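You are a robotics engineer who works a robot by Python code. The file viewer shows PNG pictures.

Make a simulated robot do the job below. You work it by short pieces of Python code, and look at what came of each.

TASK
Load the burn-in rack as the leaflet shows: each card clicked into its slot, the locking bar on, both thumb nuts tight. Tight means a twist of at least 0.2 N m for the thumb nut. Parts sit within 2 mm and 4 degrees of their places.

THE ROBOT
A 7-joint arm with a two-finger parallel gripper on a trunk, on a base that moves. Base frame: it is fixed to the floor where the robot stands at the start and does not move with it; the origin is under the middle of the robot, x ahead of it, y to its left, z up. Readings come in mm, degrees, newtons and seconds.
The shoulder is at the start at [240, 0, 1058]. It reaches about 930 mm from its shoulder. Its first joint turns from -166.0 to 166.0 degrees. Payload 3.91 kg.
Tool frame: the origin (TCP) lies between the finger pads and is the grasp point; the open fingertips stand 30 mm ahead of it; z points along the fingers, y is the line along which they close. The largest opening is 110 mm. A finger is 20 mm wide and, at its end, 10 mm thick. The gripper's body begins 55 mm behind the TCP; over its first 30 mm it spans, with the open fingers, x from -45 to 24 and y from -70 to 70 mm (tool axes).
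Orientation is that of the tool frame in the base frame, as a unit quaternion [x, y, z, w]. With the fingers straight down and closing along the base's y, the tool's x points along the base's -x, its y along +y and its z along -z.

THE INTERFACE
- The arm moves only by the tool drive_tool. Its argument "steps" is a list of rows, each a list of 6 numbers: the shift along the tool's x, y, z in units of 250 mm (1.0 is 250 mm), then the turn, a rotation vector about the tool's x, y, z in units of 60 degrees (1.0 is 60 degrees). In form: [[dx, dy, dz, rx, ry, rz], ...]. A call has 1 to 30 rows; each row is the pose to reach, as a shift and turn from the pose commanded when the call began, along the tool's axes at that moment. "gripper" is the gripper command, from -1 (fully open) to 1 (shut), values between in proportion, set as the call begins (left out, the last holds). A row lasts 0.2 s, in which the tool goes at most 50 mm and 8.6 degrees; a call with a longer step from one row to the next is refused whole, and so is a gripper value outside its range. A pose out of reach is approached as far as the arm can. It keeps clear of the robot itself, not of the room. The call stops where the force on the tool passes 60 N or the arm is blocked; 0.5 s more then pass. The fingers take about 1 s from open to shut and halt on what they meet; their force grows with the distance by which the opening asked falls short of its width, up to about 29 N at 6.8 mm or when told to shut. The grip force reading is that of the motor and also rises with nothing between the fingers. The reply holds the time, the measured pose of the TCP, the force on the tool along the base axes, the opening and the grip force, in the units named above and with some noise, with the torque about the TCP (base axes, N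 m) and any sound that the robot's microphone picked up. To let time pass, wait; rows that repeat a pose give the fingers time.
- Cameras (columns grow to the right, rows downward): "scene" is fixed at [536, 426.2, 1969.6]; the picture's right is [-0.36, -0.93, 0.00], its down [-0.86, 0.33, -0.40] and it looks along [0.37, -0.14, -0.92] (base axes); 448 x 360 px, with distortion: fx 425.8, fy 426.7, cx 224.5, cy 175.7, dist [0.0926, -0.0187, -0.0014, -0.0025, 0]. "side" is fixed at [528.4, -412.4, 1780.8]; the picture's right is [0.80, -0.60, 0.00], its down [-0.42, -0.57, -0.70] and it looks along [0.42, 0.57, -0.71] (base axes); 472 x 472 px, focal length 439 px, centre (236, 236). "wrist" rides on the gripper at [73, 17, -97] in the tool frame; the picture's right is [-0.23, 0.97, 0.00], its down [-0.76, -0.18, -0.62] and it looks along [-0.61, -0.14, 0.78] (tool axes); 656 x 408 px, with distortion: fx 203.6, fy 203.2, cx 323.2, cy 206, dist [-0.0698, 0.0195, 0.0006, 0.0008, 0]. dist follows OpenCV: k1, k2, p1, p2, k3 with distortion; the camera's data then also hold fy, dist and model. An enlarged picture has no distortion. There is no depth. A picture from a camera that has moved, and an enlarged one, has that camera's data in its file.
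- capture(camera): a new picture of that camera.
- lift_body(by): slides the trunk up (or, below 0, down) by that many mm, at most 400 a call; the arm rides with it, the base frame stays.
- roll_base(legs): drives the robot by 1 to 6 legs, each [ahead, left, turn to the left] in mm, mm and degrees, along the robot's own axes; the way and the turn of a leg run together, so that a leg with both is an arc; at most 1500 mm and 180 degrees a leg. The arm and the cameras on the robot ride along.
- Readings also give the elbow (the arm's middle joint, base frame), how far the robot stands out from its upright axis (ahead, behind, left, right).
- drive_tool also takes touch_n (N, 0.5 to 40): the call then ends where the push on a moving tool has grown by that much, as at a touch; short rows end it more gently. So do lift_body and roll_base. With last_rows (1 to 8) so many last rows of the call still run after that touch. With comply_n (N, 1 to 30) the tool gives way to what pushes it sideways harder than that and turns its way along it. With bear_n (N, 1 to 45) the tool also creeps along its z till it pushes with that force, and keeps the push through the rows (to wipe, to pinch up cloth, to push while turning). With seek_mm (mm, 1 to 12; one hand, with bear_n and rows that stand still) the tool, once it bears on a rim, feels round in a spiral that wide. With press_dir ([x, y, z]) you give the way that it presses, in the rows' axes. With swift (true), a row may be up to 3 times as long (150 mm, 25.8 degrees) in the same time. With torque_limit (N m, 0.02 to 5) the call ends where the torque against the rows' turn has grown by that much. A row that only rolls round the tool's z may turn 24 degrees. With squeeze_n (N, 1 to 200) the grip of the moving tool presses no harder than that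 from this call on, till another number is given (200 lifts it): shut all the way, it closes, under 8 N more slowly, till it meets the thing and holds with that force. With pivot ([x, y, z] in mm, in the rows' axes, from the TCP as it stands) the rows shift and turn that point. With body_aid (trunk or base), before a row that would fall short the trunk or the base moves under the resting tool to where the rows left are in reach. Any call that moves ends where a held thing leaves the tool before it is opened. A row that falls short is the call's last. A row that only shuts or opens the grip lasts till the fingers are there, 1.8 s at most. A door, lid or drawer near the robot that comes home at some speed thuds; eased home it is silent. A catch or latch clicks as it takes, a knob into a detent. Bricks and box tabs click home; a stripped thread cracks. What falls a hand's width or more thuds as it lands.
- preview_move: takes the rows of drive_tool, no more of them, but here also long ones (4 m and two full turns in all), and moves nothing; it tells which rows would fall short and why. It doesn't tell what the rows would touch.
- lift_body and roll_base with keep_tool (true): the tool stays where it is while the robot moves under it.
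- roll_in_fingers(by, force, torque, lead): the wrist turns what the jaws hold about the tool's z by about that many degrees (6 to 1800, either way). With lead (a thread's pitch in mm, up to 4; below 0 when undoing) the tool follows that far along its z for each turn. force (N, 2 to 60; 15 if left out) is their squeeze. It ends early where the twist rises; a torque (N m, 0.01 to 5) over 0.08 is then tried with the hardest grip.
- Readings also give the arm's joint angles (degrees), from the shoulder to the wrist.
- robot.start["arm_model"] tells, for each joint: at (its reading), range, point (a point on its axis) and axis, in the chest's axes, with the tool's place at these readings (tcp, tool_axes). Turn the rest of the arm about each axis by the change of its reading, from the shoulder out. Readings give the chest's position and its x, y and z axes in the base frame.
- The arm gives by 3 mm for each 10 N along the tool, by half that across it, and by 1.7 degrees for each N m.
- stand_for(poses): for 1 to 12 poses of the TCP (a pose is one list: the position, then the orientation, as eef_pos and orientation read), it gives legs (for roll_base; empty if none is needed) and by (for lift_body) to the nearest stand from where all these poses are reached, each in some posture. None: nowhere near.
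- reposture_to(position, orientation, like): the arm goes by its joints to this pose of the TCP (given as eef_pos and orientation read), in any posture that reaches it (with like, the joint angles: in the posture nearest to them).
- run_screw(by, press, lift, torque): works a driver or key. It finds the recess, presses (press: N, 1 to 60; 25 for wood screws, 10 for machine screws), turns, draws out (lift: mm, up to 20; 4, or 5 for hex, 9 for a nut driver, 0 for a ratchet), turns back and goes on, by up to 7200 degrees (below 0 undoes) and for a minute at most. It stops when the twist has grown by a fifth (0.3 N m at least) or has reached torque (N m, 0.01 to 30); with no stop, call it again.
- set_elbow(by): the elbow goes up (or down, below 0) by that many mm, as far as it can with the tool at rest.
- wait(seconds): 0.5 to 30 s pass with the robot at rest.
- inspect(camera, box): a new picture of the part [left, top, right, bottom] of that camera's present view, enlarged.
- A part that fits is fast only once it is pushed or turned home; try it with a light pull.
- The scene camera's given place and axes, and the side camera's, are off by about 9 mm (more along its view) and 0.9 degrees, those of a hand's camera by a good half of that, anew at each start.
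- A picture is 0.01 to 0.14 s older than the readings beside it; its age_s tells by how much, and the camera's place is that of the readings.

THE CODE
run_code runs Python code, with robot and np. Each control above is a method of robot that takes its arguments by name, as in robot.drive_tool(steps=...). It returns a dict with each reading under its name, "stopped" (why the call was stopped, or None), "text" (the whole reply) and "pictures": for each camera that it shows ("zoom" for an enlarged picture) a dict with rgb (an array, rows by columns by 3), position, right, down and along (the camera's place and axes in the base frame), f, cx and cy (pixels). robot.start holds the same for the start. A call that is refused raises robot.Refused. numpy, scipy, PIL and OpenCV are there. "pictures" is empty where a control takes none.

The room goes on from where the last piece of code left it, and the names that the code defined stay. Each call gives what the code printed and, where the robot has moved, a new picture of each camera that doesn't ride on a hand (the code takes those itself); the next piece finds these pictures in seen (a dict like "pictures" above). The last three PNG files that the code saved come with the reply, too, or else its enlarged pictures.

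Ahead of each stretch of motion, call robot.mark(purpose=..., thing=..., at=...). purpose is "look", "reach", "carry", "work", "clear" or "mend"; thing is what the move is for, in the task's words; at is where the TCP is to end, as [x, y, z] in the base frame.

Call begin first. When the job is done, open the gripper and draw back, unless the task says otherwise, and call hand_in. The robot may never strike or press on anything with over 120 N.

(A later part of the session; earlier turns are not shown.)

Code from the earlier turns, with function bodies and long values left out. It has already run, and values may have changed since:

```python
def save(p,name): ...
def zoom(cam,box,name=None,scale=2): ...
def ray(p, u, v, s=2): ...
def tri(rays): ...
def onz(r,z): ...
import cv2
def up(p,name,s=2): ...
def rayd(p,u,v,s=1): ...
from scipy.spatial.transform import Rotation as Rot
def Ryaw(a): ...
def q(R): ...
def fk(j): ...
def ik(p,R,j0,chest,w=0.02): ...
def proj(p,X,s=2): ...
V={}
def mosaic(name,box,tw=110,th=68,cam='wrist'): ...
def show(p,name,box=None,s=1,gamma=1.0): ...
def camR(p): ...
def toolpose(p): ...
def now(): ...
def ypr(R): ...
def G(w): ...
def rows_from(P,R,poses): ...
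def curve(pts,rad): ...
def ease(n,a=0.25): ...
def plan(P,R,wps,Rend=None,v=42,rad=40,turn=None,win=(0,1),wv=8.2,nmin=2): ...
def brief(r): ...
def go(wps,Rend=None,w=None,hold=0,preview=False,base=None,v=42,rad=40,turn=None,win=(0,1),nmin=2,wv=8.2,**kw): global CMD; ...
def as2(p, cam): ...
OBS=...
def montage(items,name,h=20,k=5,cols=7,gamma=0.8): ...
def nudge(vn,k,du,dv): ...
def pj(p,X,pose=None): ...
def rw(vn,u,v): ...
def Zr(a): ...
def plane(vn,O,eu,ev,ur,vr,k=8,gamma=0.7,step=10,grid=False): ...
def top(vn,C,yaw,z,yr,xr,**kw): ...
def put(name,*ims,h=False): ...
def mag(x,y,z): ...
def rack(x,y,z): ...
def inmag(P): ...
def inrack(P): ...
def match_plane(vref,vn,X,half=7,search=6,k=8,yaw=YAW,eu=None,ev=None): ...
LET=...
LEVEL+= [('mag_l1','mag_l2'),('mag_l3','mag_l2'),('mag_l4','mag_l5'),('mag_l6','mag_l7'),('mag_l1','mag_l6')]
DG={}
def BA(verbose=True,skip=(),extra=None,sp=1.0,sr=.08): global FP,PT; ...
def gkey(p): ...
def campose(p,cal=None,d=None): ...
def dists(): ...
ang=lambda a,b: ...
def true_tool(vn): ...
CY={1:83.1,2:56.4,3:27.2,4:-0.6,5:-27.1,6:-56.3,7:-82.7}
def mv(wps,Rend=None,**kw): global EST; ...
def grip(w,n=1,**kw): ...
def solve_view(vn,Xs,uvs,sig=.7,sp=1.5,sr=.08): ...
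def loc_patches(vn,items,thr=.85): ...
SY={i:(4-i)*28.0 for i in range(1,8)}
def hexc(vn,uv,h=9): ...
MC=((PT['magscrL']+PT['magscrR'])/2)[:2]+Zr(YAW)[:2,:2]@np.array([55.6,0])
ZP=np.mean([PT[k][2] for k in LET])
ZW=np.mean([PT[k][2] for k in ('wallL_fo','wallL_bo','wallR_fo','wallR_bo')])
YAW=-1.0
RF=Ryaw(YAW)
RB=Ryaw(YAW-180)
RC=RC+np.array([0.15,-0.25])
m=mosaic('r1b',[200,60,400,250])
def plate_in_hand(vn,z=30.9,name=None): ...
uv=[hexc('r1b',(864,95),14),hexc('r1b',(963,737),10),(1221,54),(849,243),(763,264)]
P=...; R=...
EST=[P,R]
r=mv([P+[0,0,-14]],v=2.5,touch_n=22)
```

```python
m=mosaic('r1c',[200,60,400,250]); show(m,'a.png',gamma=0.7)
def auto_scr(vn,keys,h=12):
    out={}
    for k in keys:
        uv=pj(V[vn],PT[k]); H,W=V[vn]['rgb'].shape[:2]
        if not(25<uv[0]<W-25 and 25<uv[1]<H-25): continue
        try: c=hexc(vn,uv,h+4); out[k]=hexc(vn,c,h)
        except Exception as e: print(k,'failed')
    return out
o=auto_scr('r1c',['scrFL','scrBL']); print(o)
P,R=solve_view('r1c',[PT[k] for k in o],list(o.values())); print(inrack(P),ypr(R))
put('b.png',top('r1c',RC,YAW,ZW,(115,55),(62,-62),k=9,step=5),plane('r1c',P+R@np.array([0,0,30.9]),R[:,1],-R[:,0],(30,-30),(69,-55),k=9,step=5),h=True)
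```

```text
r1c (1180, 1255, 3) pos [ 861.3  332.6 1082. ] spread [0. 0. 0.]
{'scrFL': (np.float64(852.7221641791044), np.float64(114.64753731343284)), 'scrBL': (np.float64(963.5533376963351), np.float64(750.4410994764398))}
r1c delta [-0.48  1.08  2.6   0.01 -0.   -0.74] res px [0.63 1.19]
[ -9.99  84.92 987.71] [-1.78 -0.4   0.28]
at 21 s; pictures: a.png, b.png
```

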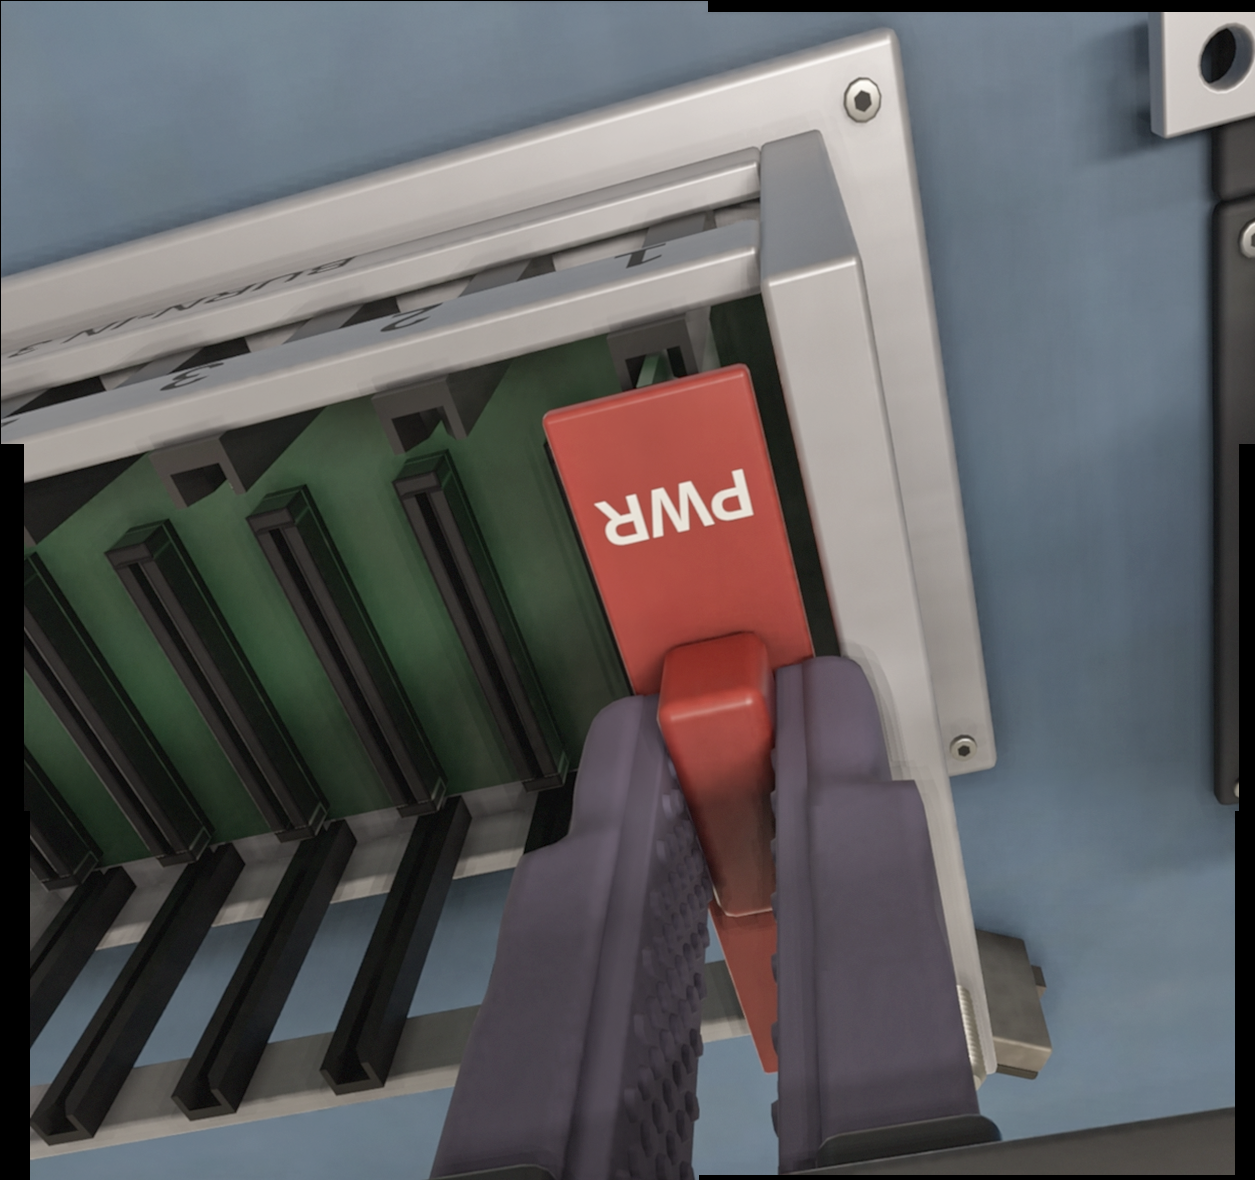

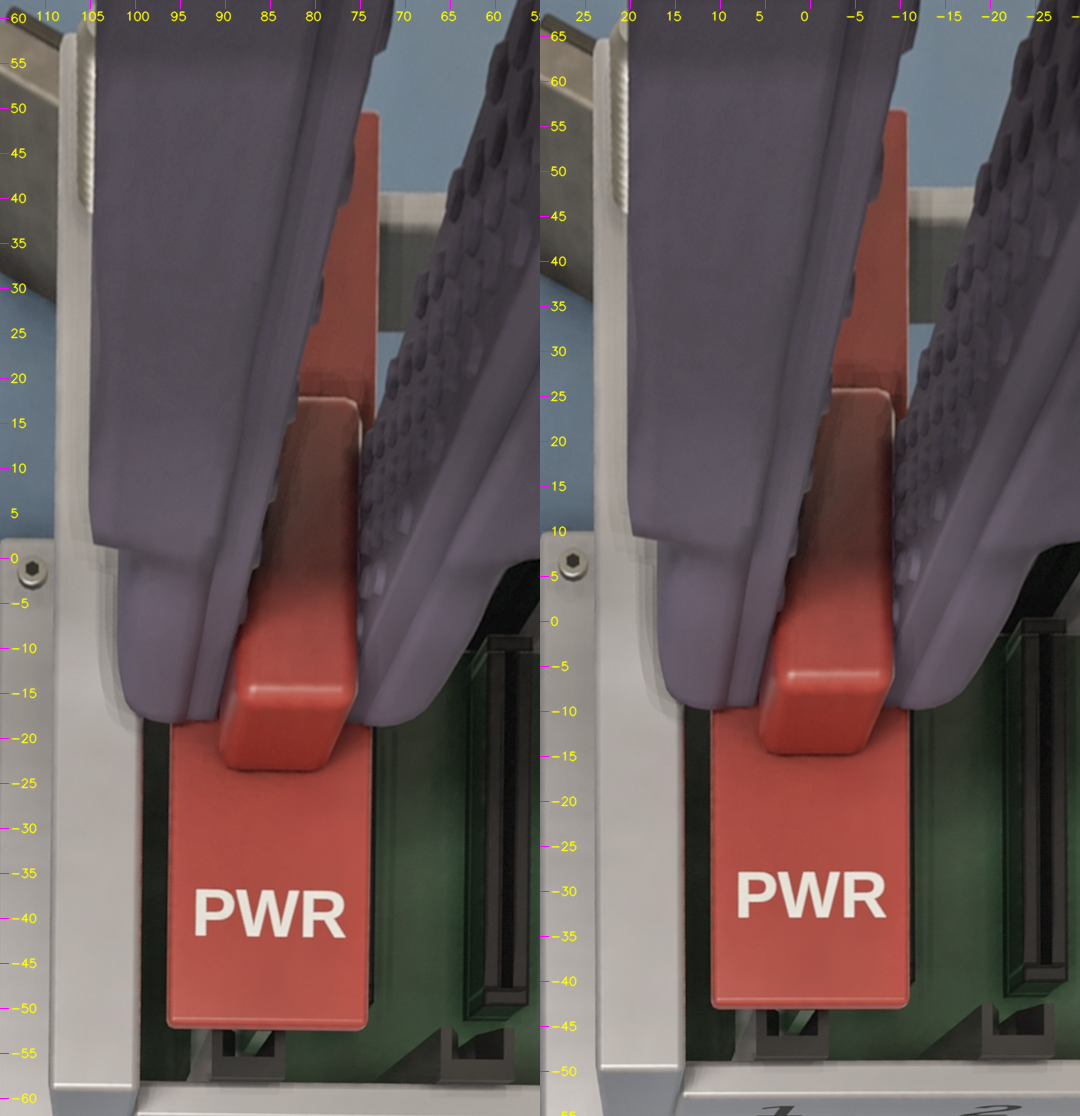

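```python
def find_pts(vn,refs,search=5):
    Xs=[];uvs=[];ks=[]
    H,W=V[vn]['rgb'].shape[:2]
    for k,(vref,half) in refs.items():
        X=PT[k]; uv=pj(V[vn],X)
        if not(25<uv[0]<W-25 and 25<uv[1]<H-25): continue
        X0=onz(rw(vref,*OBS[vref][k]),X[2])
        Z=Zr(YAW); kk=12
        a=plane(vref,X0,Z[:,1],Z[:,0],(-half,half),(-half,half),k=kk)[1]; b=plane(vn,X,Z[:,1],Z[:,0],(-half-search,half+search),(-half-search,half+search),k=kk)[1]
        f=lambda im: cv2.GaussianBlur(cv2.cvtColor(im,cv2.COLOR_RGB2GRAY).astype(np.float32),(0,0),1.5)
        c=cv2.matchTemplate(f(b),f(a),cv2.TM_CCOEFF_NORMED); j,i=np.unravel_index(c.argmax(),c.shape)
        d=Z[:,1]*(i/kk-search)+Z[:,0]*(j/kk-search); u=pj(V[vn],X+d)
        if c.max()>.6:
            if k[:3] in('scr','mag') and 'scr' in k:
                try:
                    u2=np.array(hexc(vn,u,9))
                    if np.linalg.norm(u2-u)<2: u=u2
                except Exception: pass
            Xs.append(X); uvs.append(u); ks.append(k)
        print(k,round(float(c.max()),2),end='; ')
    return ks,Xs,uvs
DG.pop(gkey(V['r1c']))
uv=[hexc('r1c',(862,101),14),hexc('r1c',(963,750),10),(1226,59),(860,258),(767,281)]
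P,R=solve_view('r1c',[PT[k] for k in ('scrFL','scrBL','holeR','wallL_fo','wallL_fi')],uv,sig=np.array([.6,.6,1.5,2,2])[:,None]); print(inrack(P),ypr(R),'plate top',P[2]-30.9,'wall',ZW)
put('b.png',top('r1c',RC,YAW,ZW,(115,55),(62,-62),k=9,step=5))
```

```text
r1c delta [ 1.2  -0.92  0.15  0.03 -0.01 -0.02] res px [0.34 0.3  2.62 2.23 0.16]
[ -8.06  83.91 985.26] [-1.05 -0.4   0.3 ] plate top 954.3645546176084 wall 954.5569770925863
at 21 s; pictures: b.png
```

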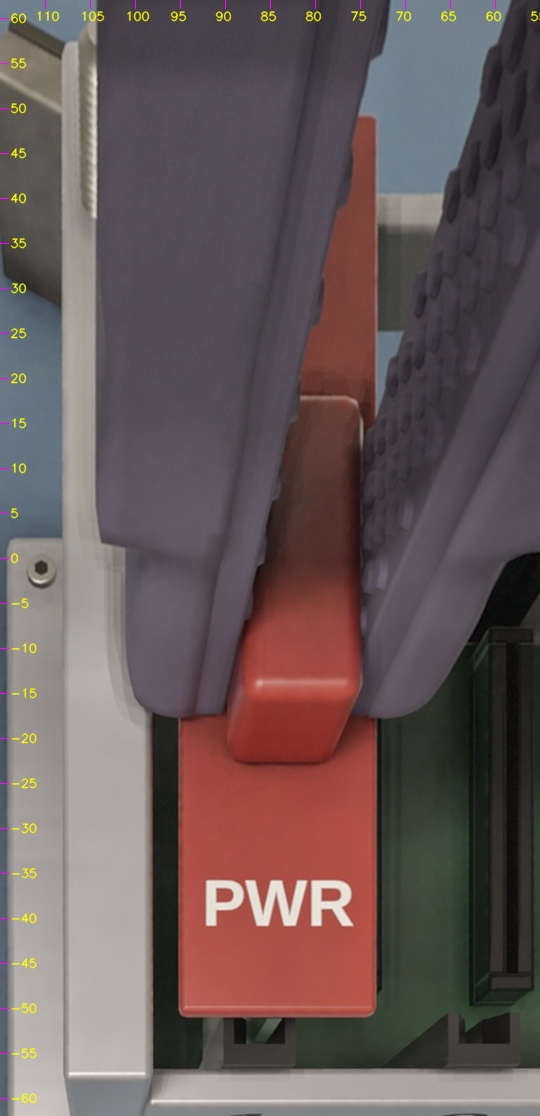

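```python
def release(up=8.5,w=16,n=2):
    global EST
    rows=[[0,0,-up/250.,0,0,0]]*n
    r=robot.drive_tool(steps=rows,gripper=G(w)); brief(r); EST[0]=EST[0]-EST[1][:,2]*up
    if r['gripper_width']<w-1.5: r=robot.wait(seconds=0.5); brief(r)
    return r
EST[1]=RF.copy()
robot.mark(purpose='clear',thing='red card',at=rack(-7,84,1015).tolist())
r=release(8.8)
assert r['gripper_width']>14.5
robot.mark(purpose='reach',thing='blue card',at=mag(6.5,CY[7],ZP+31.6).tolist())
r=mv([EST[0]+[0,0,48],mag(6.5,CY[7],1033),mag(6.5,CY[7]-.3,1002)],RF,v=34,rad=[24,20])
m=mosaic('p2',[235,25,445,245]); show(m,'a.png',gamma=0.8)
```

```text
t 21.5 pos [936.5, 315.1, 986.7] F [0.9, -0.1, -0.4] T [0.03, -0.01, 0.01] w 16.2 gf 0.0 stop None
    joint angles: [55.6, 100.1, -74.6, 119.5, -73.4, 98.0, -112.3] | joints allow a turn about the tool's z of: [290.0, -60.0] | trunk travel left (down, up): [-573.0, 109.0]
t 23.6 pos [982.2, 421.5, 1004.7] F [-0.4, 0.3, -0.1] T [-0.01, 0.0, -0.01] w 16.2 gf 0.0 stop None
    joint angles: [36.6, 104.1, -78.2, 105.2, -73.1, 97.3, -107.6] | joints allow a turn about the tool's z of: [280.0, -60.0] | trunk travel left (down, up): [-573.0, 109.0]
    cam-tcp [ 982.66  421.18 1005.79] ypr [-1.04  0.07  0.06] err [ 0.94 -0.23  3.79]
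p2 (1374, 1343, 3) pos [ 910.1  439.3 1103.2] spread [0. 0. 0.]
at 24 s; pictures: scene, side, a.png
```

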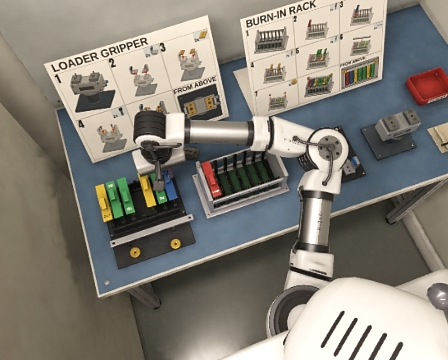

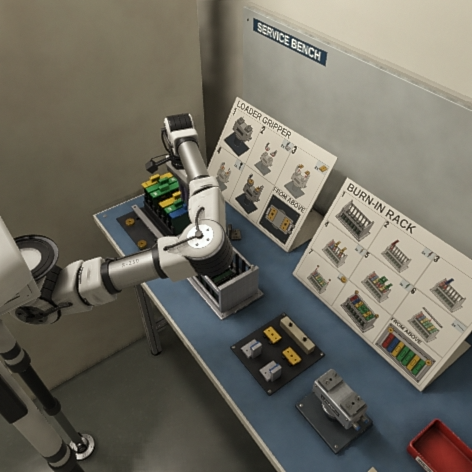

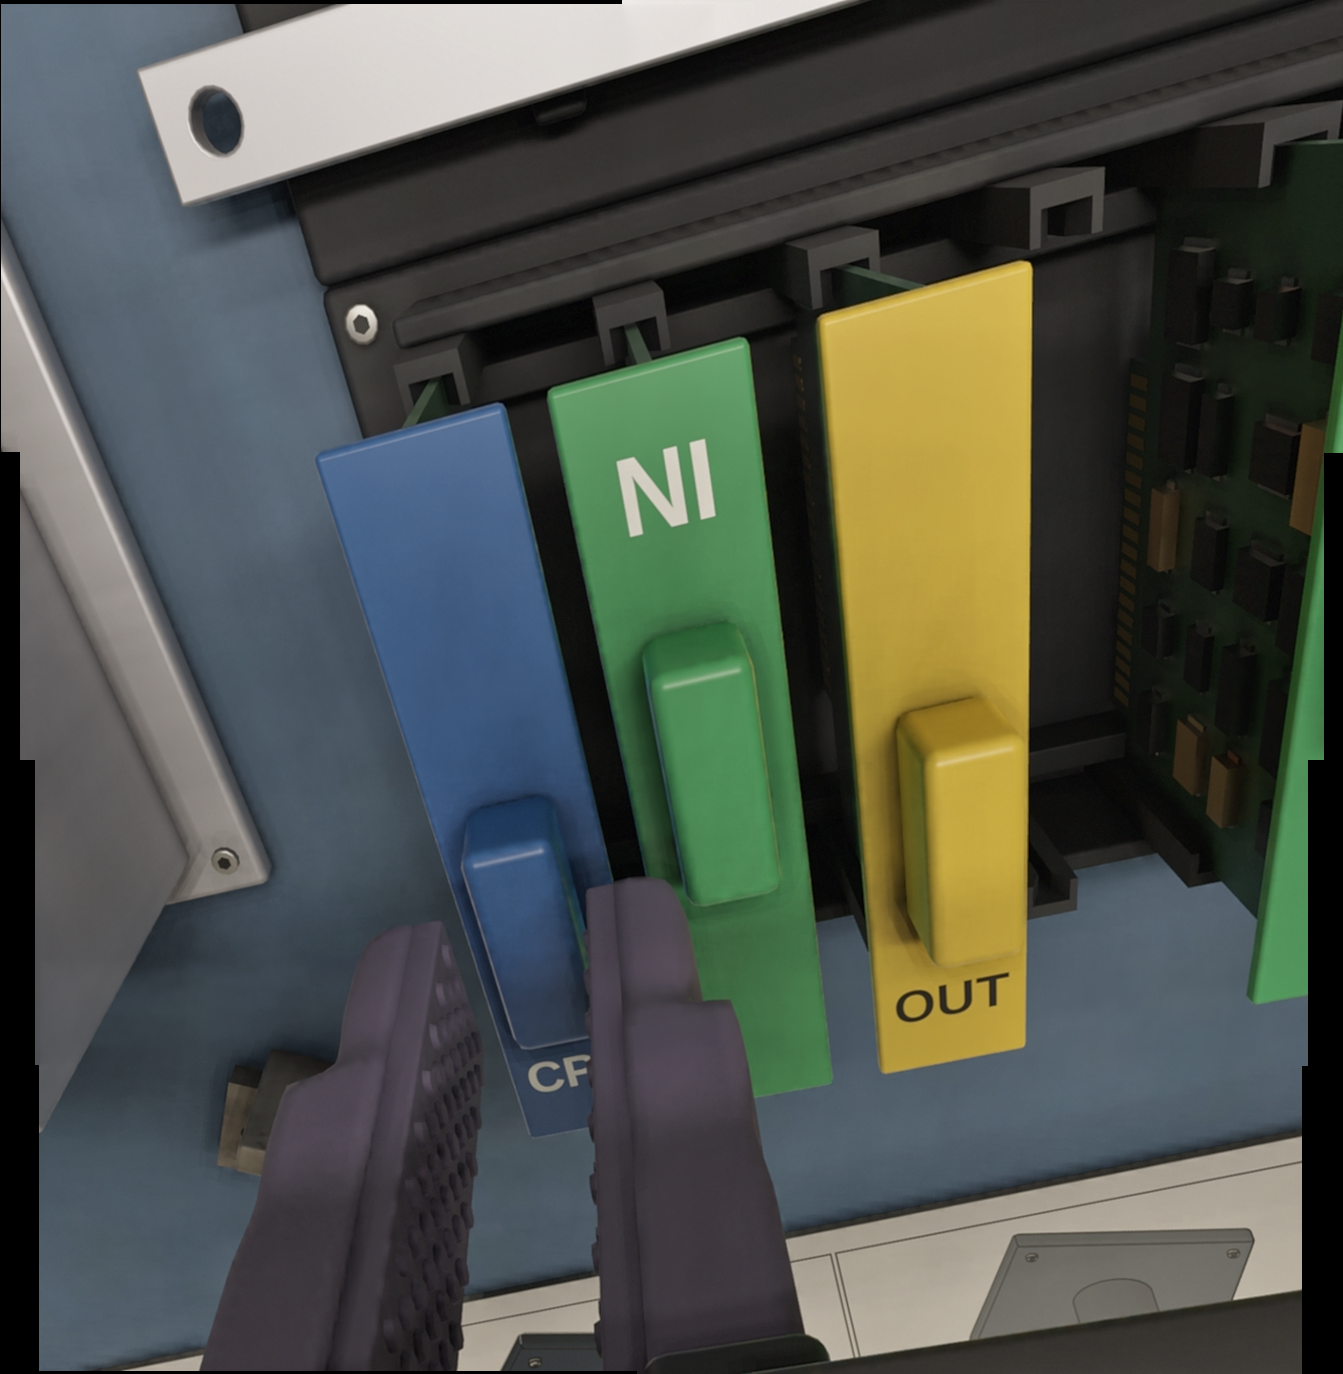

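```python
REF={k:('v2',5.5) for k in LET}; REF['mag_l7']=('v3',5.5)
REF.update(magscrR=('r1',3.5),magscrL=('v2',3.5),holeR=('r1',6),holeL=('v2',6),scrBL=('r1',3.5),scrFL=('r1',3.5),scrFR=('v1',3.5),magscrBR=('r1',3.5))
GONE={'mag_l4'}
def loc(vn,manual=None,skip=()):
    global EST
    DG.pop(gkey(V[vn]),None)
    ks,Xs,uvs=find_pts(vn,{k:v for k,v in REF.items() if k not in GONE and k not in skip and k not in (manual or {})})
    sig=[1.2 if k.startswith('hole') else .6 for k in ks]
    for k,uv in (manual or {}).items(): ks.append(k); Xs.append(PT[k]); uvs.append(uv); sig.append(.7 if 'scr' in k else 1.5)
    print('\nused',ks); P,R=solve_view(vn,Xs,uvs,sig=np.array(sig)[:,None]); V[vn]['obs']=dict(zip(ks,uvs))
    print('true-EST',Zr(-YAW)@(P-EST[0]),'mag',inmag(P),'rack',inrack(P),'ypr',ypr(R)); EST=[P,R]; return P,R
P,R=loc('p2')
put('b.png',top('p2',MC,YAW,ZP,(-10,-110),(55,-55),k=8,step=5))
```

```text
mag_l5 0.92; mag_l6 0.99; mag_l7 0.75; magscrR 0.94; holeR 0.99; scrBL 0.83; magscrBR 0.4; 
used ['mag_l5', 'mag_l6', 'mag_l7', 'magscrR', 'holeR', 'scrBL']
p2 delta [-0.52  0.61 -1.62  0.   -0.01 -0.04] res px [0.05 0.3  0.54 0.55 0.56 1.75]
true-EST [0.42 0.34 2.18] mag [   6.92  -82.66 1004.18] rack [  36.35  192.51 1004.18] ypr [-1.07  0.06  0.06]
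at 24 s; pictures: b.png
```

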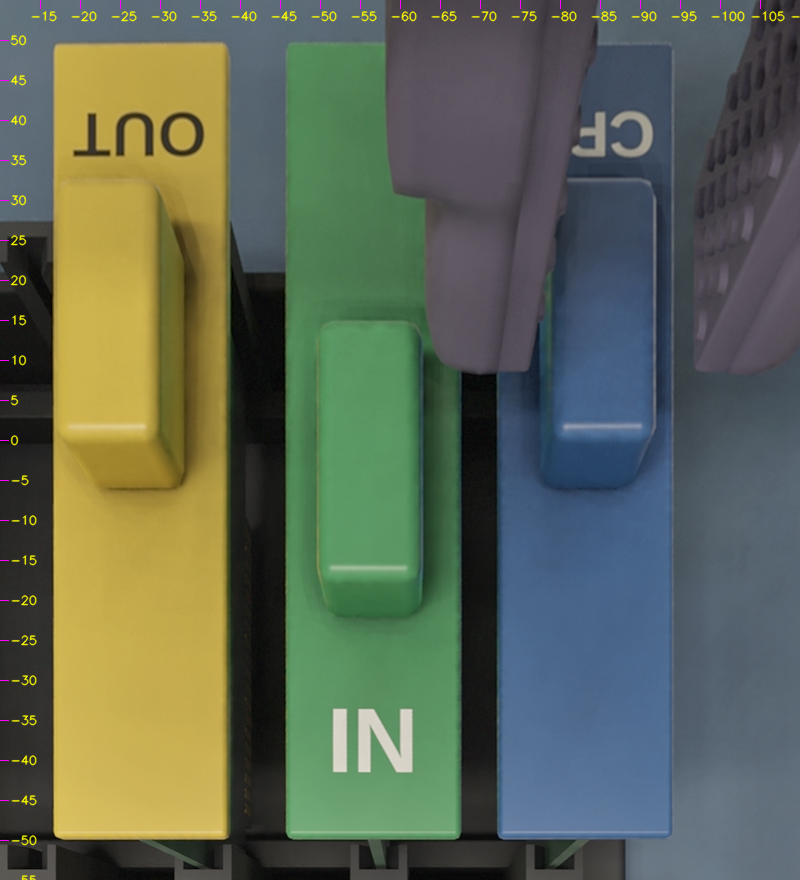

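```python
CY={k:v-.35 for k,v in CY.items()}; ZG=ZP+31.9
def pick(c,x,Rg,dy=0):
    r=mv([mag(x,CY[c]+dy,EST[0][2]-5),mag(x,CY[c]+dy,ZG)],Rg,v=8,rad=3,touch_n=6)
    assert not r['stopped']
    r=grip(0); assert 10<r['gripper_width']<12.5
    return r
pick(7,6.8,RF,-.15)
m=mosaic('g2',[250,100,400,245]); 
P,R=toolpose(m); put('a.png',plane('g2',true_tool('g2')[0]+R@np.array([0,0,31.2]),R[:,1],-R[:,0],(50,-30),(60,-65),k=8,step=5))
```

```text
t 25.1 pos [980.4, 420.2, 981.1] F [0.2, -0.7, 0.8] T [0.0, -0.04, 0.01] w 16.2 gf 0.0 stop None
    joint angles: [37.0, 102.5, -80.1, 106.7, -75.0, 95.6, -107.1] | joints allow a turn about the tool's z of: [280.0, -60.0] | trunk travel left (down, up): [-573.0, 109.0]
    cam-tcp [981.6  420.96 982.63] ypr [-1.02  0.05  0.03] err [-0.41 -0.25 -0.26]
t 25.9 pos [980.4, 420.1, 981.1] F [-0.1, -0.4, 0.0] T [-0.02, -0.01, 0.02] w 11.3 gf 29.2 stop None
    mean force: [0.02, 0.09, 0.19] | joint angles: [37.0, 102.5, -80.1, 106.7, -75.1, 95.6, -107.1] | joints allow a turn about the tool's z of: [280.0, -60.0] | trunk travel left (down, up): [-573.0, 109.0]
g2 (879, 910, 3) pos [ 909.   439.1 1079.9] spread [0. 0. 0.]
at 26 s; pictures: scene, side, a.png
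```

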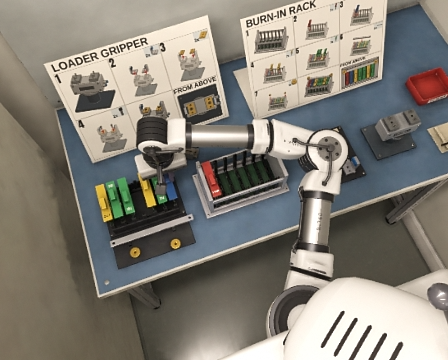

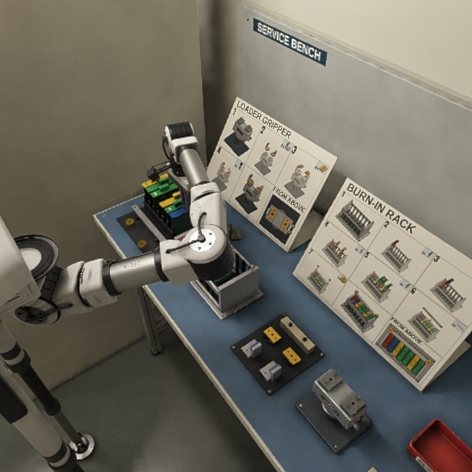

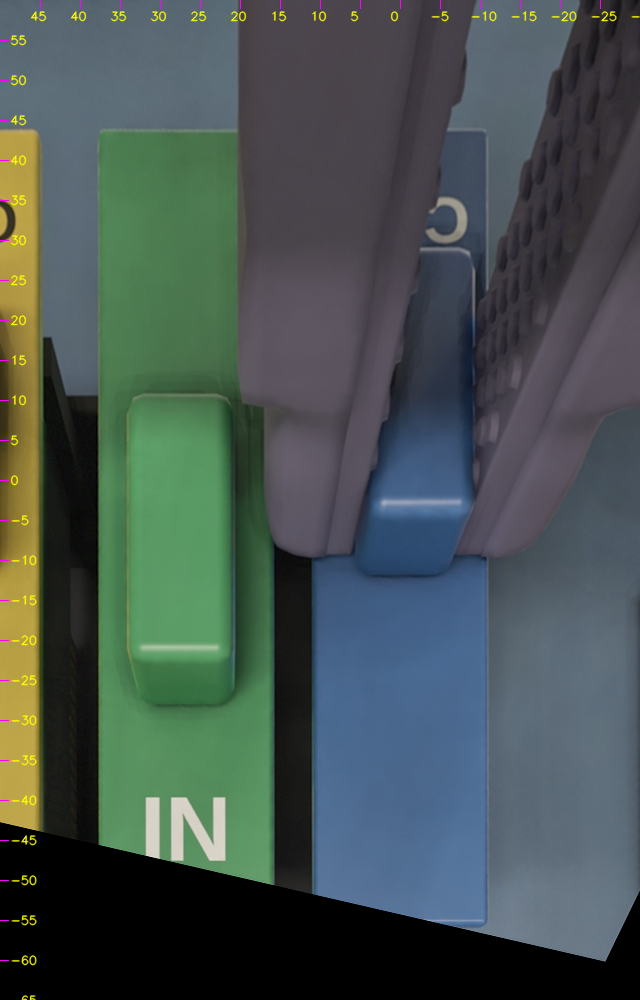

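```python
def carry(slot,gx,Rend,turn=None,zt=1116,ze=1078,preview=False):
    P0_=EST[0].copy(); A=np.r_[P0_[:2],zt]; B=rack(gx,SY[slot],zt); C=rack(gx,SY[slot],ze)
    if turn:
        rad=[16,16]; out,s=curve([P0_,A,B,C],rad)
        win=((1100-P0_[2])/s[-1],1-(1098-ze)/s[-1])
        return mv([A,B,C],Rend,v=38,rad=rad,turn=turn,win=win,wv=8.4,preview=preview)
    A[2]=B[2]=1122
    return mv([A,B,C],Rend,v=36,rad=[26,30],preview=preview)
carry(2,-5.8,RB,-180,preview=True)
robot.mark(purpose='carry',thing='blue card',at=rack(-5.8,SY[2],985).tolist())
r=carry(2,-5.8,RB,-180); GONE.add('mag_l7')
m=mosaic('r2',[190,20,460,250]); show(m,'a.png',gamma=0.7)
```

```text
28 rows; would fall short: row 27, 28 (row 27: joint 6, 7 at its end (1 is at the shoulder); short by 4.0 mm and 121.0 degrees; another posture of the arm reaches the last pose; with body_aid the robot looks for a place from which the rows are in reach)
t 32.0 pos [937.7, 284.2, 1077.2] F [0.2, -0.9, -0.5] T [-0.01, -0.01, 0.01] w 11.3 gf 29.1 stop None
    joint angles: [61.4, 112.5, -69.2, 112.6, -60.9, 98.8, 58.7] | joints allow a turn about the tool's z of: [120.0, -230.0] | trunk travel left (down, up): [-573.0, 109.0]
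    cam-tcp [ 936.49  285.31 1076.73] ypr [179.25  -0.16   0.09] err [-1.13 -0.69 -1.27]
r2 (1445, 1727, 3) pos [1009.   267.3 1174.2] spread [0. 0. 0.]
at 32 s; pictures: scene, side, a.png
```

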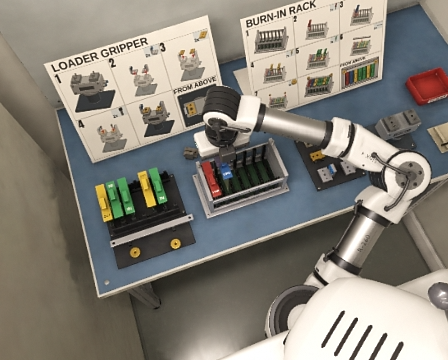

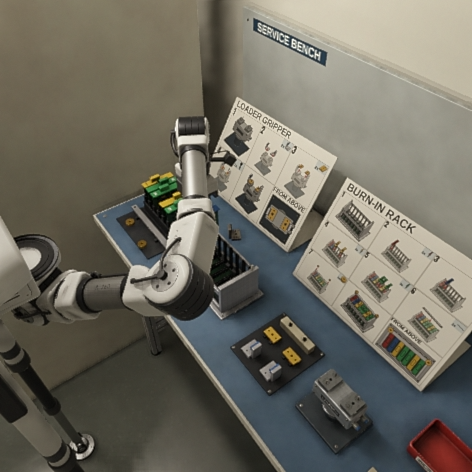

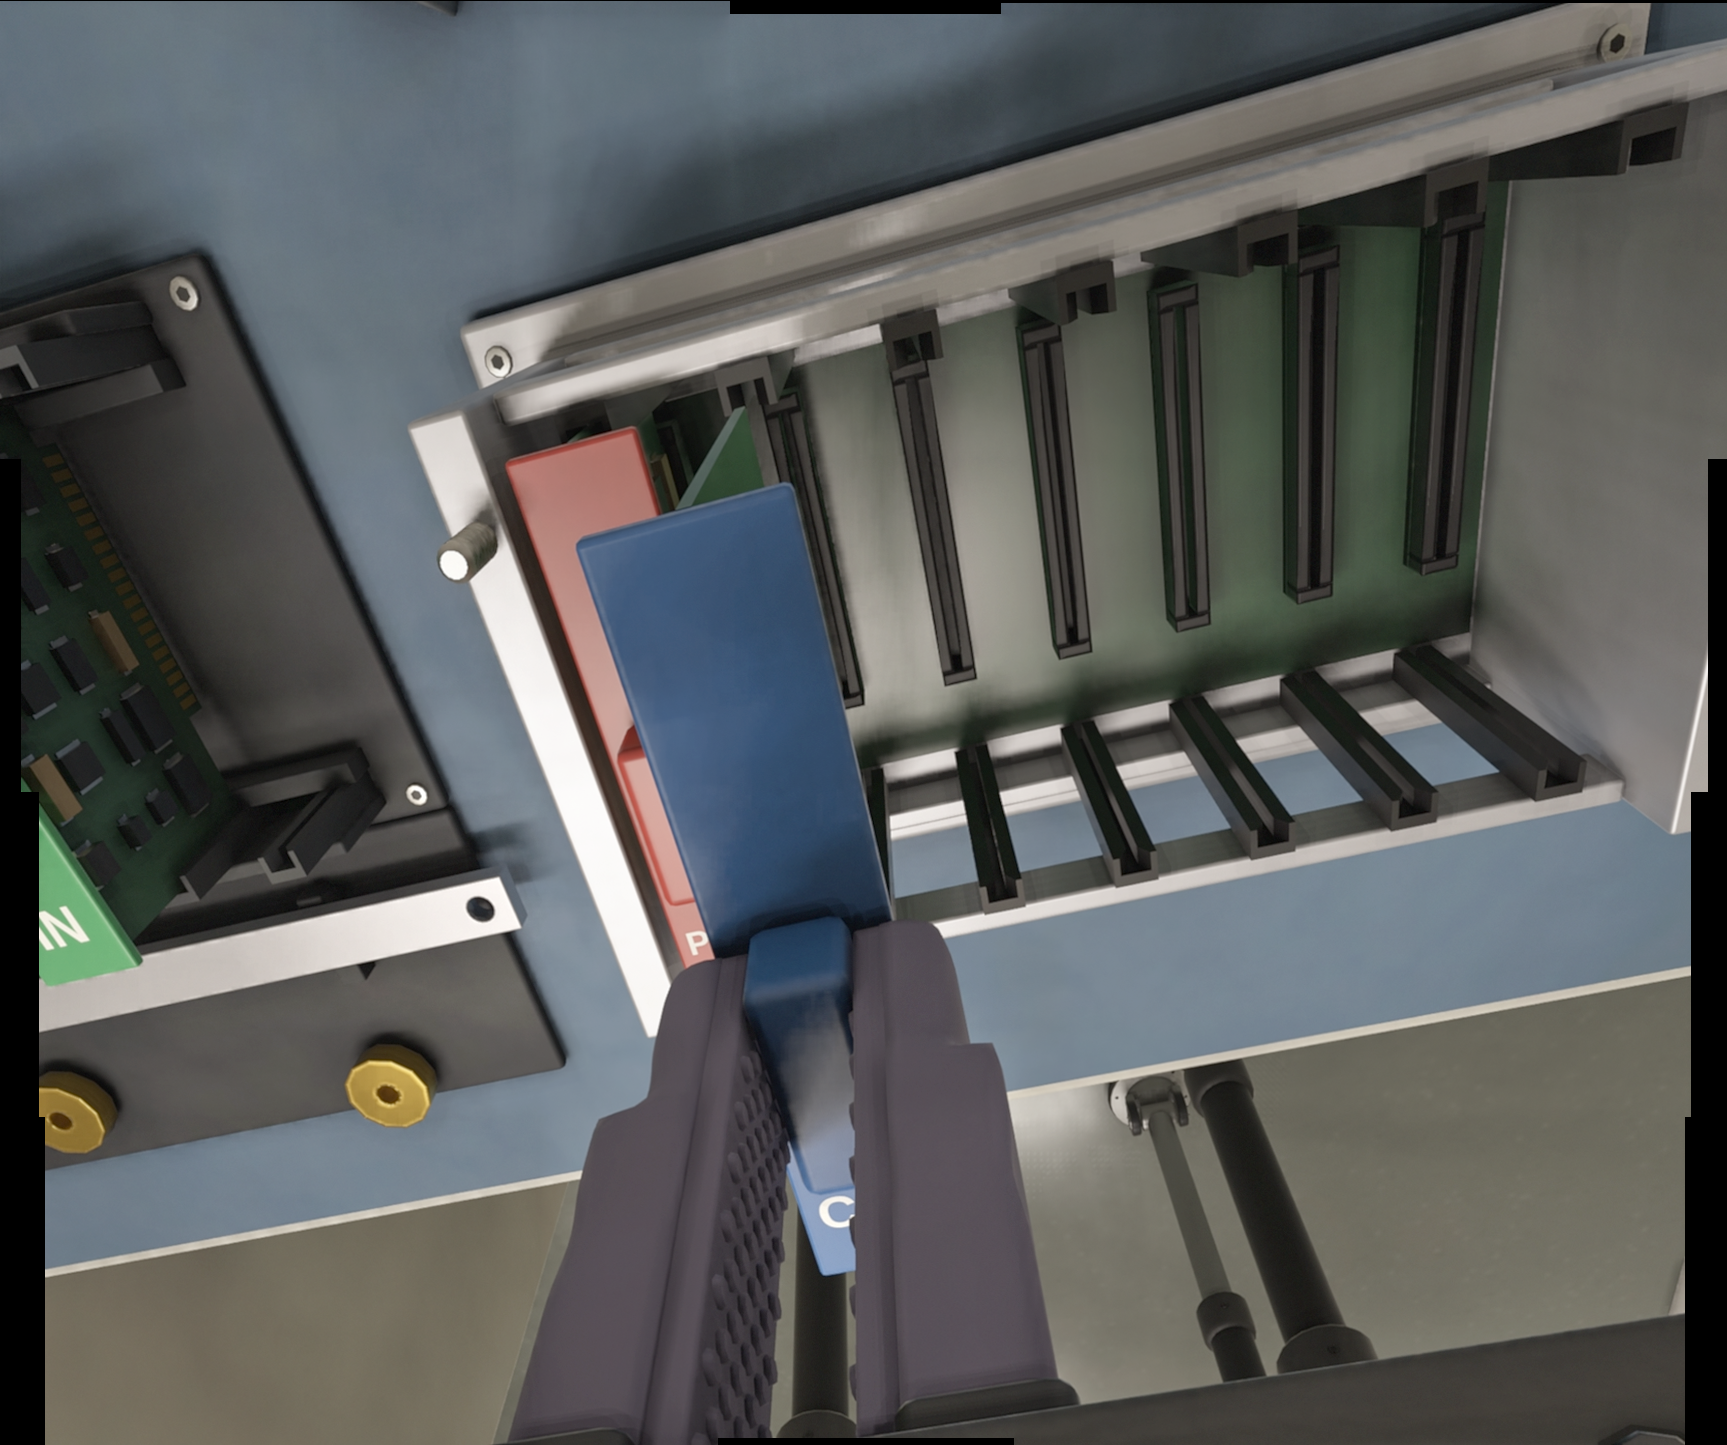

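```python
def rows_from(P,R,poses):
    out=[]; prev=np.zeros(3)
    for p,Q in poses:
        rv=Rot.from_matrix(R.T@Q).as_rotvec(); a=np.linalg.norm(rv)
        if a>1e-6:
            alt=rv*(a-2*np.pi)/a
            if np.linalg.norm(alt-prev)<np.linalg.norm(rv-prev): rv=alt
        prev=rv; out.append(np.r_[R.T@(p-P)/250.,np.degrees(rv)/60.].tolist())
    return out
OBS['r2']=dict(scrBL=hexc('r2',(498,361),11),magscrBR=hexc('r2',(183,293),12),magscrR=hexc('r2',(416,795),8),holeR=(480,909),studL=(454,565),nutR=(389,1094),nutL=(60,1120),wallL_bo=(409,429),wallL_fo=(650,1037),scrBR=hexc('r2',(1615,43),14))
OBS['D_rack']['scrBR']=(836,711)
OBS['p2']={k:tuple(v) for k,v in V['p2']['obs'].items()}; OBS['p2']['scrBL']=hexc('p2',(225,861),9)
montage([('r2',k,uv) for k,uv in OBS['r2'].items()]+[('p2','scrBL',OBS['p2']['scrBL']),('r2','tip',(740,408))],'c.png',h=25,k=4,cols=6)
offR=RC-(PT['scrFR']+PT['scrBL'])[:2]/2; offM=MC-((PT['magscrL']+PT['magscrR'])/2)[:2]
LEVEL+=[('scrBR','scrBL'),('magscrBR','magscrR')]
s=BA(extra=lambda X:np.array([(np.linalg.norm(X['studL']-X['studR'])-206)/.15,(np.linalg.norm(X['holeL']-X['holeR'])-206)/.1,(np.linalg.norm(X['scrFL']-X['scrFR'])-230)/.1])); dists()
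RC=(PT['scrFR']+PT['scrBL'])[:2]/2+offR; MC=((PT['magscrL']+PT['magscrR'])/2)[:2]+offM
ZP=np.mean([PT[k][2] for k in LET]); ZW=np.mean([PT[k][2] for k in ('wallL_fo','wallL_bo','wallR_fo','wallR_bo')]); ZGUIDE=ZW-15.7; ZG=ZP+31.9
print('\n',RC,MC,ZP,ZW,inrack(PT['studL']),inrack(PT['studR']),[ang(*k) for k in (('scrFL','scrFR'),('studL','studR'),('magscrL','magscrR'))])
P,R=true_tool('r2'); print(inrack(P),ypr(R))
def board_tip(vn,y0=(5,-5),z=121.2):
    P,R=true_tool(vn); 
    return plane(vn,P+R@np.array([0,0,z]),R[:,1],-R[:,0],(15,-15),(-30,-62),k=14,step=2,gamma=.55)
def check_rack(vn,slot,zin=31.2):
    P,R=true_tool(vn); y=SY[slot]
    a=top(vn,RC,YAW,ZGUIDE,(y+45,y-45),(58,42),k=10,gamma=.45,step=4)[0]; b=top(vn,RC,YAW,ZGUIDE,(y+45,y-45),(-42,-58),k=10,gamma=.45,step=4)[0]
    for im,x0 in ((a,58),(b,-42)):
        for j in (-1,0,1):
            for sx in (1,-1):
                c=lambda X,Y:(int(round((y+45-Y)*10)),int(round((x0-X)*10)))
                for dy in (3.1,-3.1): cv2.drawMarker(im,c(sx*50.45,y+28*j+dy),(0,255,0),0,7,1)
    c=plane(vn,P+R@np.array([0,0,zin]),R[:,1],-R[:,0],(30,-30),(62,-62),k=8,step=5)[0]
    d=plane(vn,P+R@np.array([0,0,zin+90]),R[:,1],-R[:,0],(15,-15),(-30,-62),k=14,step=2,gamma=.55)[0]
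    L=np.zeros((992,900,3),np.uint8); L[:160]=a; L[165:325]=b; L[340:340+d.shape[0],:d.shape[1]]=d
    put('b.png',L,c,h=True)
check_rack('r2',2)
```

```text
v1 rms 0.41 {}; v2 rms 0.37 {}; v2r rms 0.52 {}; F0b rms 0.39 {}; S_rack rms 0.67 {}; D_rack rms 0.74 {}; S_bar rms 0.59 {}; D_mag rms 0.55 {}; S_mag rms 0.65 {}; v3 rms 0.46 {}; r1 rms 0.37 {}; r2 rms 0.60 {}; p2 rms 0.16 {}; 
 (458, 147, 1343) [-0.87 -0.6   0.1   0.03  0.   -0.03]
 (753, 421, 1344) [ 0.34  0.29 -1.1  -0.01  0.    0.01]
 (864, 333, 1175) [-0.39 -1.08  0.76 -0.01  0.03 -0.03]
 (868, 512, 1170) [-1.24 -0.09  0.17 -0.04  0.02  0.05]
 (900, 521, 1099) [ 1.08  0.76  0.34  0.02 -0.02  0.01]
 (910, 439, 1103) [-0.2   0.41 -1.37  0.03  0.02  0.01]
 (1009, 267, 1174) [ 0.69 -0.32  0.77 -0.01  0.06 -0.05]
wrist [ 3.4  -1.49 -1.38 -0.16  0.31  0.11] +- [0.26 0.39 0.79 0.06 0.09 0.1 ] finger [ 9.94 29.99  0.8 ] cost 28.405007909345645
studL studR 206.0; holeL holeR 206.01; scrFL scrFR 229.98; scrFL scrBL 120.03; magscrL magscrR 198.0; mag_l1 mag_l6 139.26; mag_l2 mag_l7 139.19; wallL_fo wallR_fo 214.89; wallL_fo wallL_bo 115.0; c1_fl c1_bl 99.23; bar_fl bar_fr 223.75; 
 [942.79 229.81] [976.95 504.48] 951.5247551742876 955.142008459326 [ 39.7  103.22 972.5 ] [  39.49 -102.78  972.52] [np.float64(-0.9861357209653288), np.float64(-1.0582333280329006), np.float64(-0.9802200309613129)]
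[  -6.65   55.12 1077.57] [179.2   -0.1    0.08]
at 32 s; pictures: c.png, b.png
```

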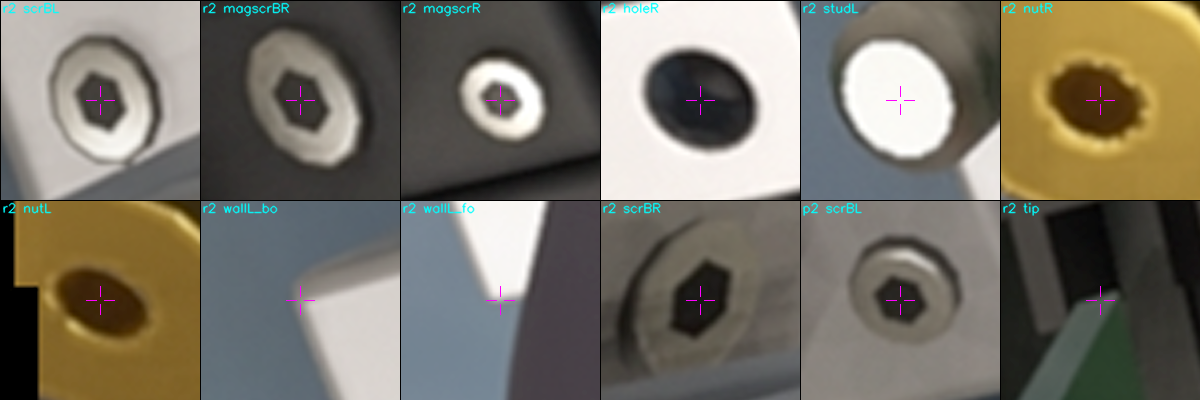

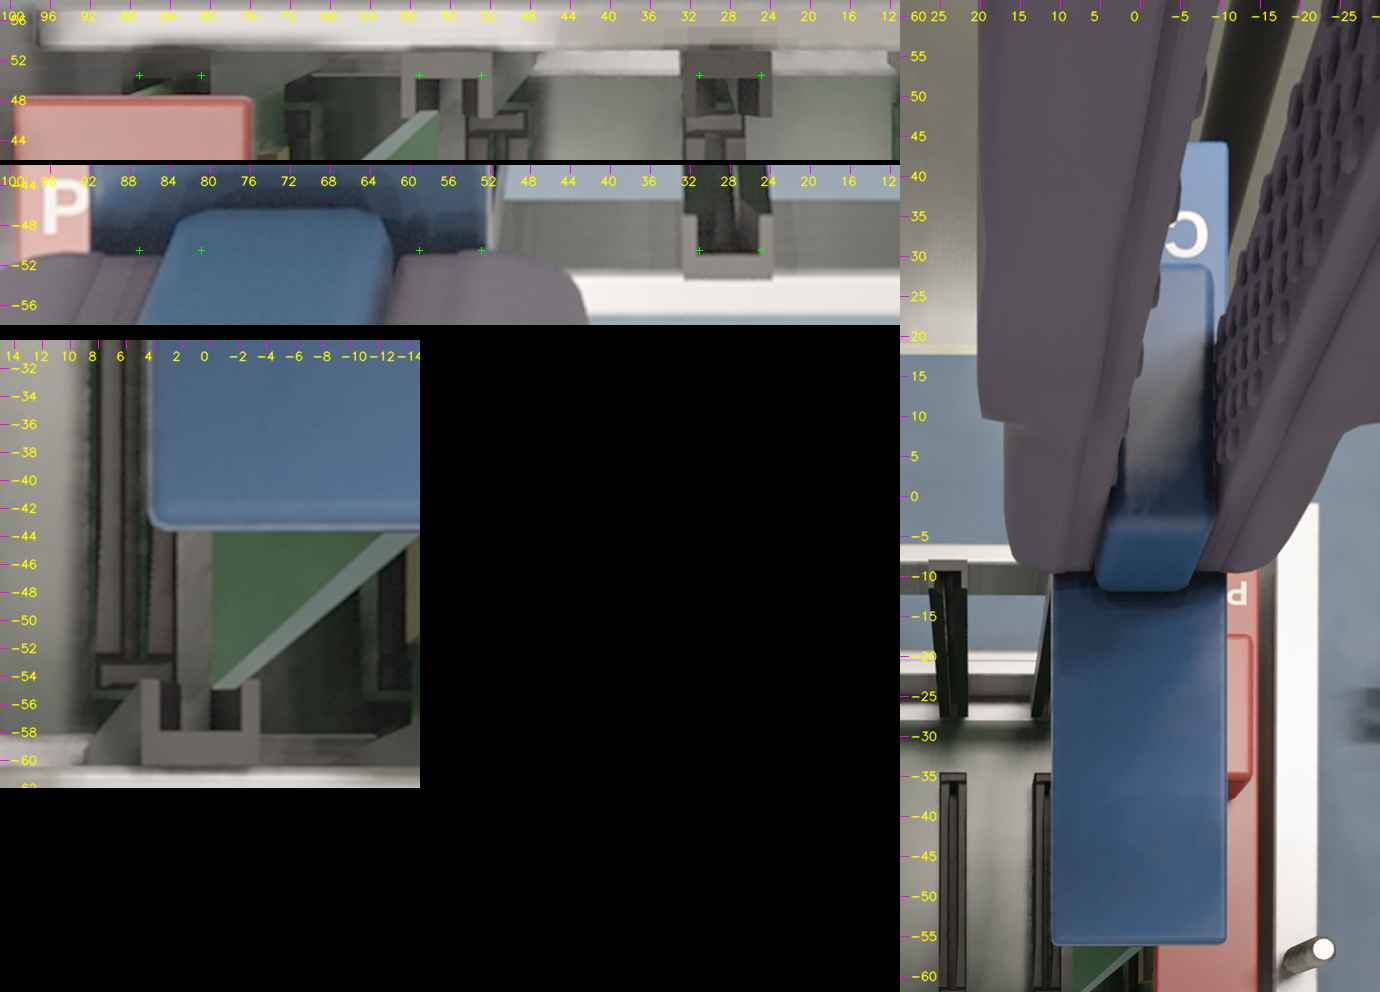

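```python
def insert(slot,x,dy,Rg,thing):
    global EST
    z0=EST[0][2]; y=SY[slot]+dy
    r=mv([rack(x,y,z0-7),rack(x,y,984)],Rg,v=12,rad=4,touch_n=6)
    z=EST[0][2]
    if not(987<z<995): print('UNEXPECTED stop height',z); return None
    EST=[rack(x,y,ZW+36.3),Rg.copy()]
    robot.mark(purpose='work',thing=thing,at=rack(x,y,985).tolist())
    r=mv([EST[0]+[0,0,-14]],v=2.5,touch_n=25)
    return r
EST=[P,R]
r=insert(2,-5.85,-.45,RB,'blue card')
m=mosaic('s2',[200,40,420,250]); show(m,'a.png',gamma=0.7)
```

```text
t 36.5 pos [937.7, 286.2, 991.9] F [0.5, 0.6, 0.0] T [0.03, -0.04, 0.0] w 11.3 gf 29.3 stop stopped in row 11: the force on the tool changed by as much as was asked; the commanded pose now lies on the row's line, as far along as the tool got
    joint angles: [61.5, 107.3, -77.4, 119.2, -68.9, 92.1, 61.1] | joints allow a turn about the tool's z of: [110.0, -240.0] | trunk travel left (down, up): [-572.0, 111.0] | stopped in row 11: the force on the tool changed by as much as was asked; the commanded pose now lies on the row's line, as far along as the tool got
    cam-tcp [936.77 285.82 991.96] ypr [179.11  -0.    -0.12] err [-1.14  0.37  7.96]
    EST reset from readings
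t 38.5 pos [937.7, 286.3, 986.5] F [-0.3, -0.9, 18.8] T [-0.05, 0.0, -0.01] w 11.3 gf 29.1 stop None
    joint angles: [61.4, 106.9, -78.3, 119.5, -69.8, 91.4, 61.4] | joints allow a turn about the tool's z of: [110.0, -240.0] | trunk travel left (down, up): [-572.0, 111.0] | heard: snap
    cam-tcp [939.95 287.03 985.05] ypr [179.02  -0.15  -0.19] err [2.04 1.58 7.61]
s2 (1310, 1397, 3) pos [1012.4  269.2 1082.6] spread [0. 0. 0.]
at 38 s; pictures: scene, side, a.png
```

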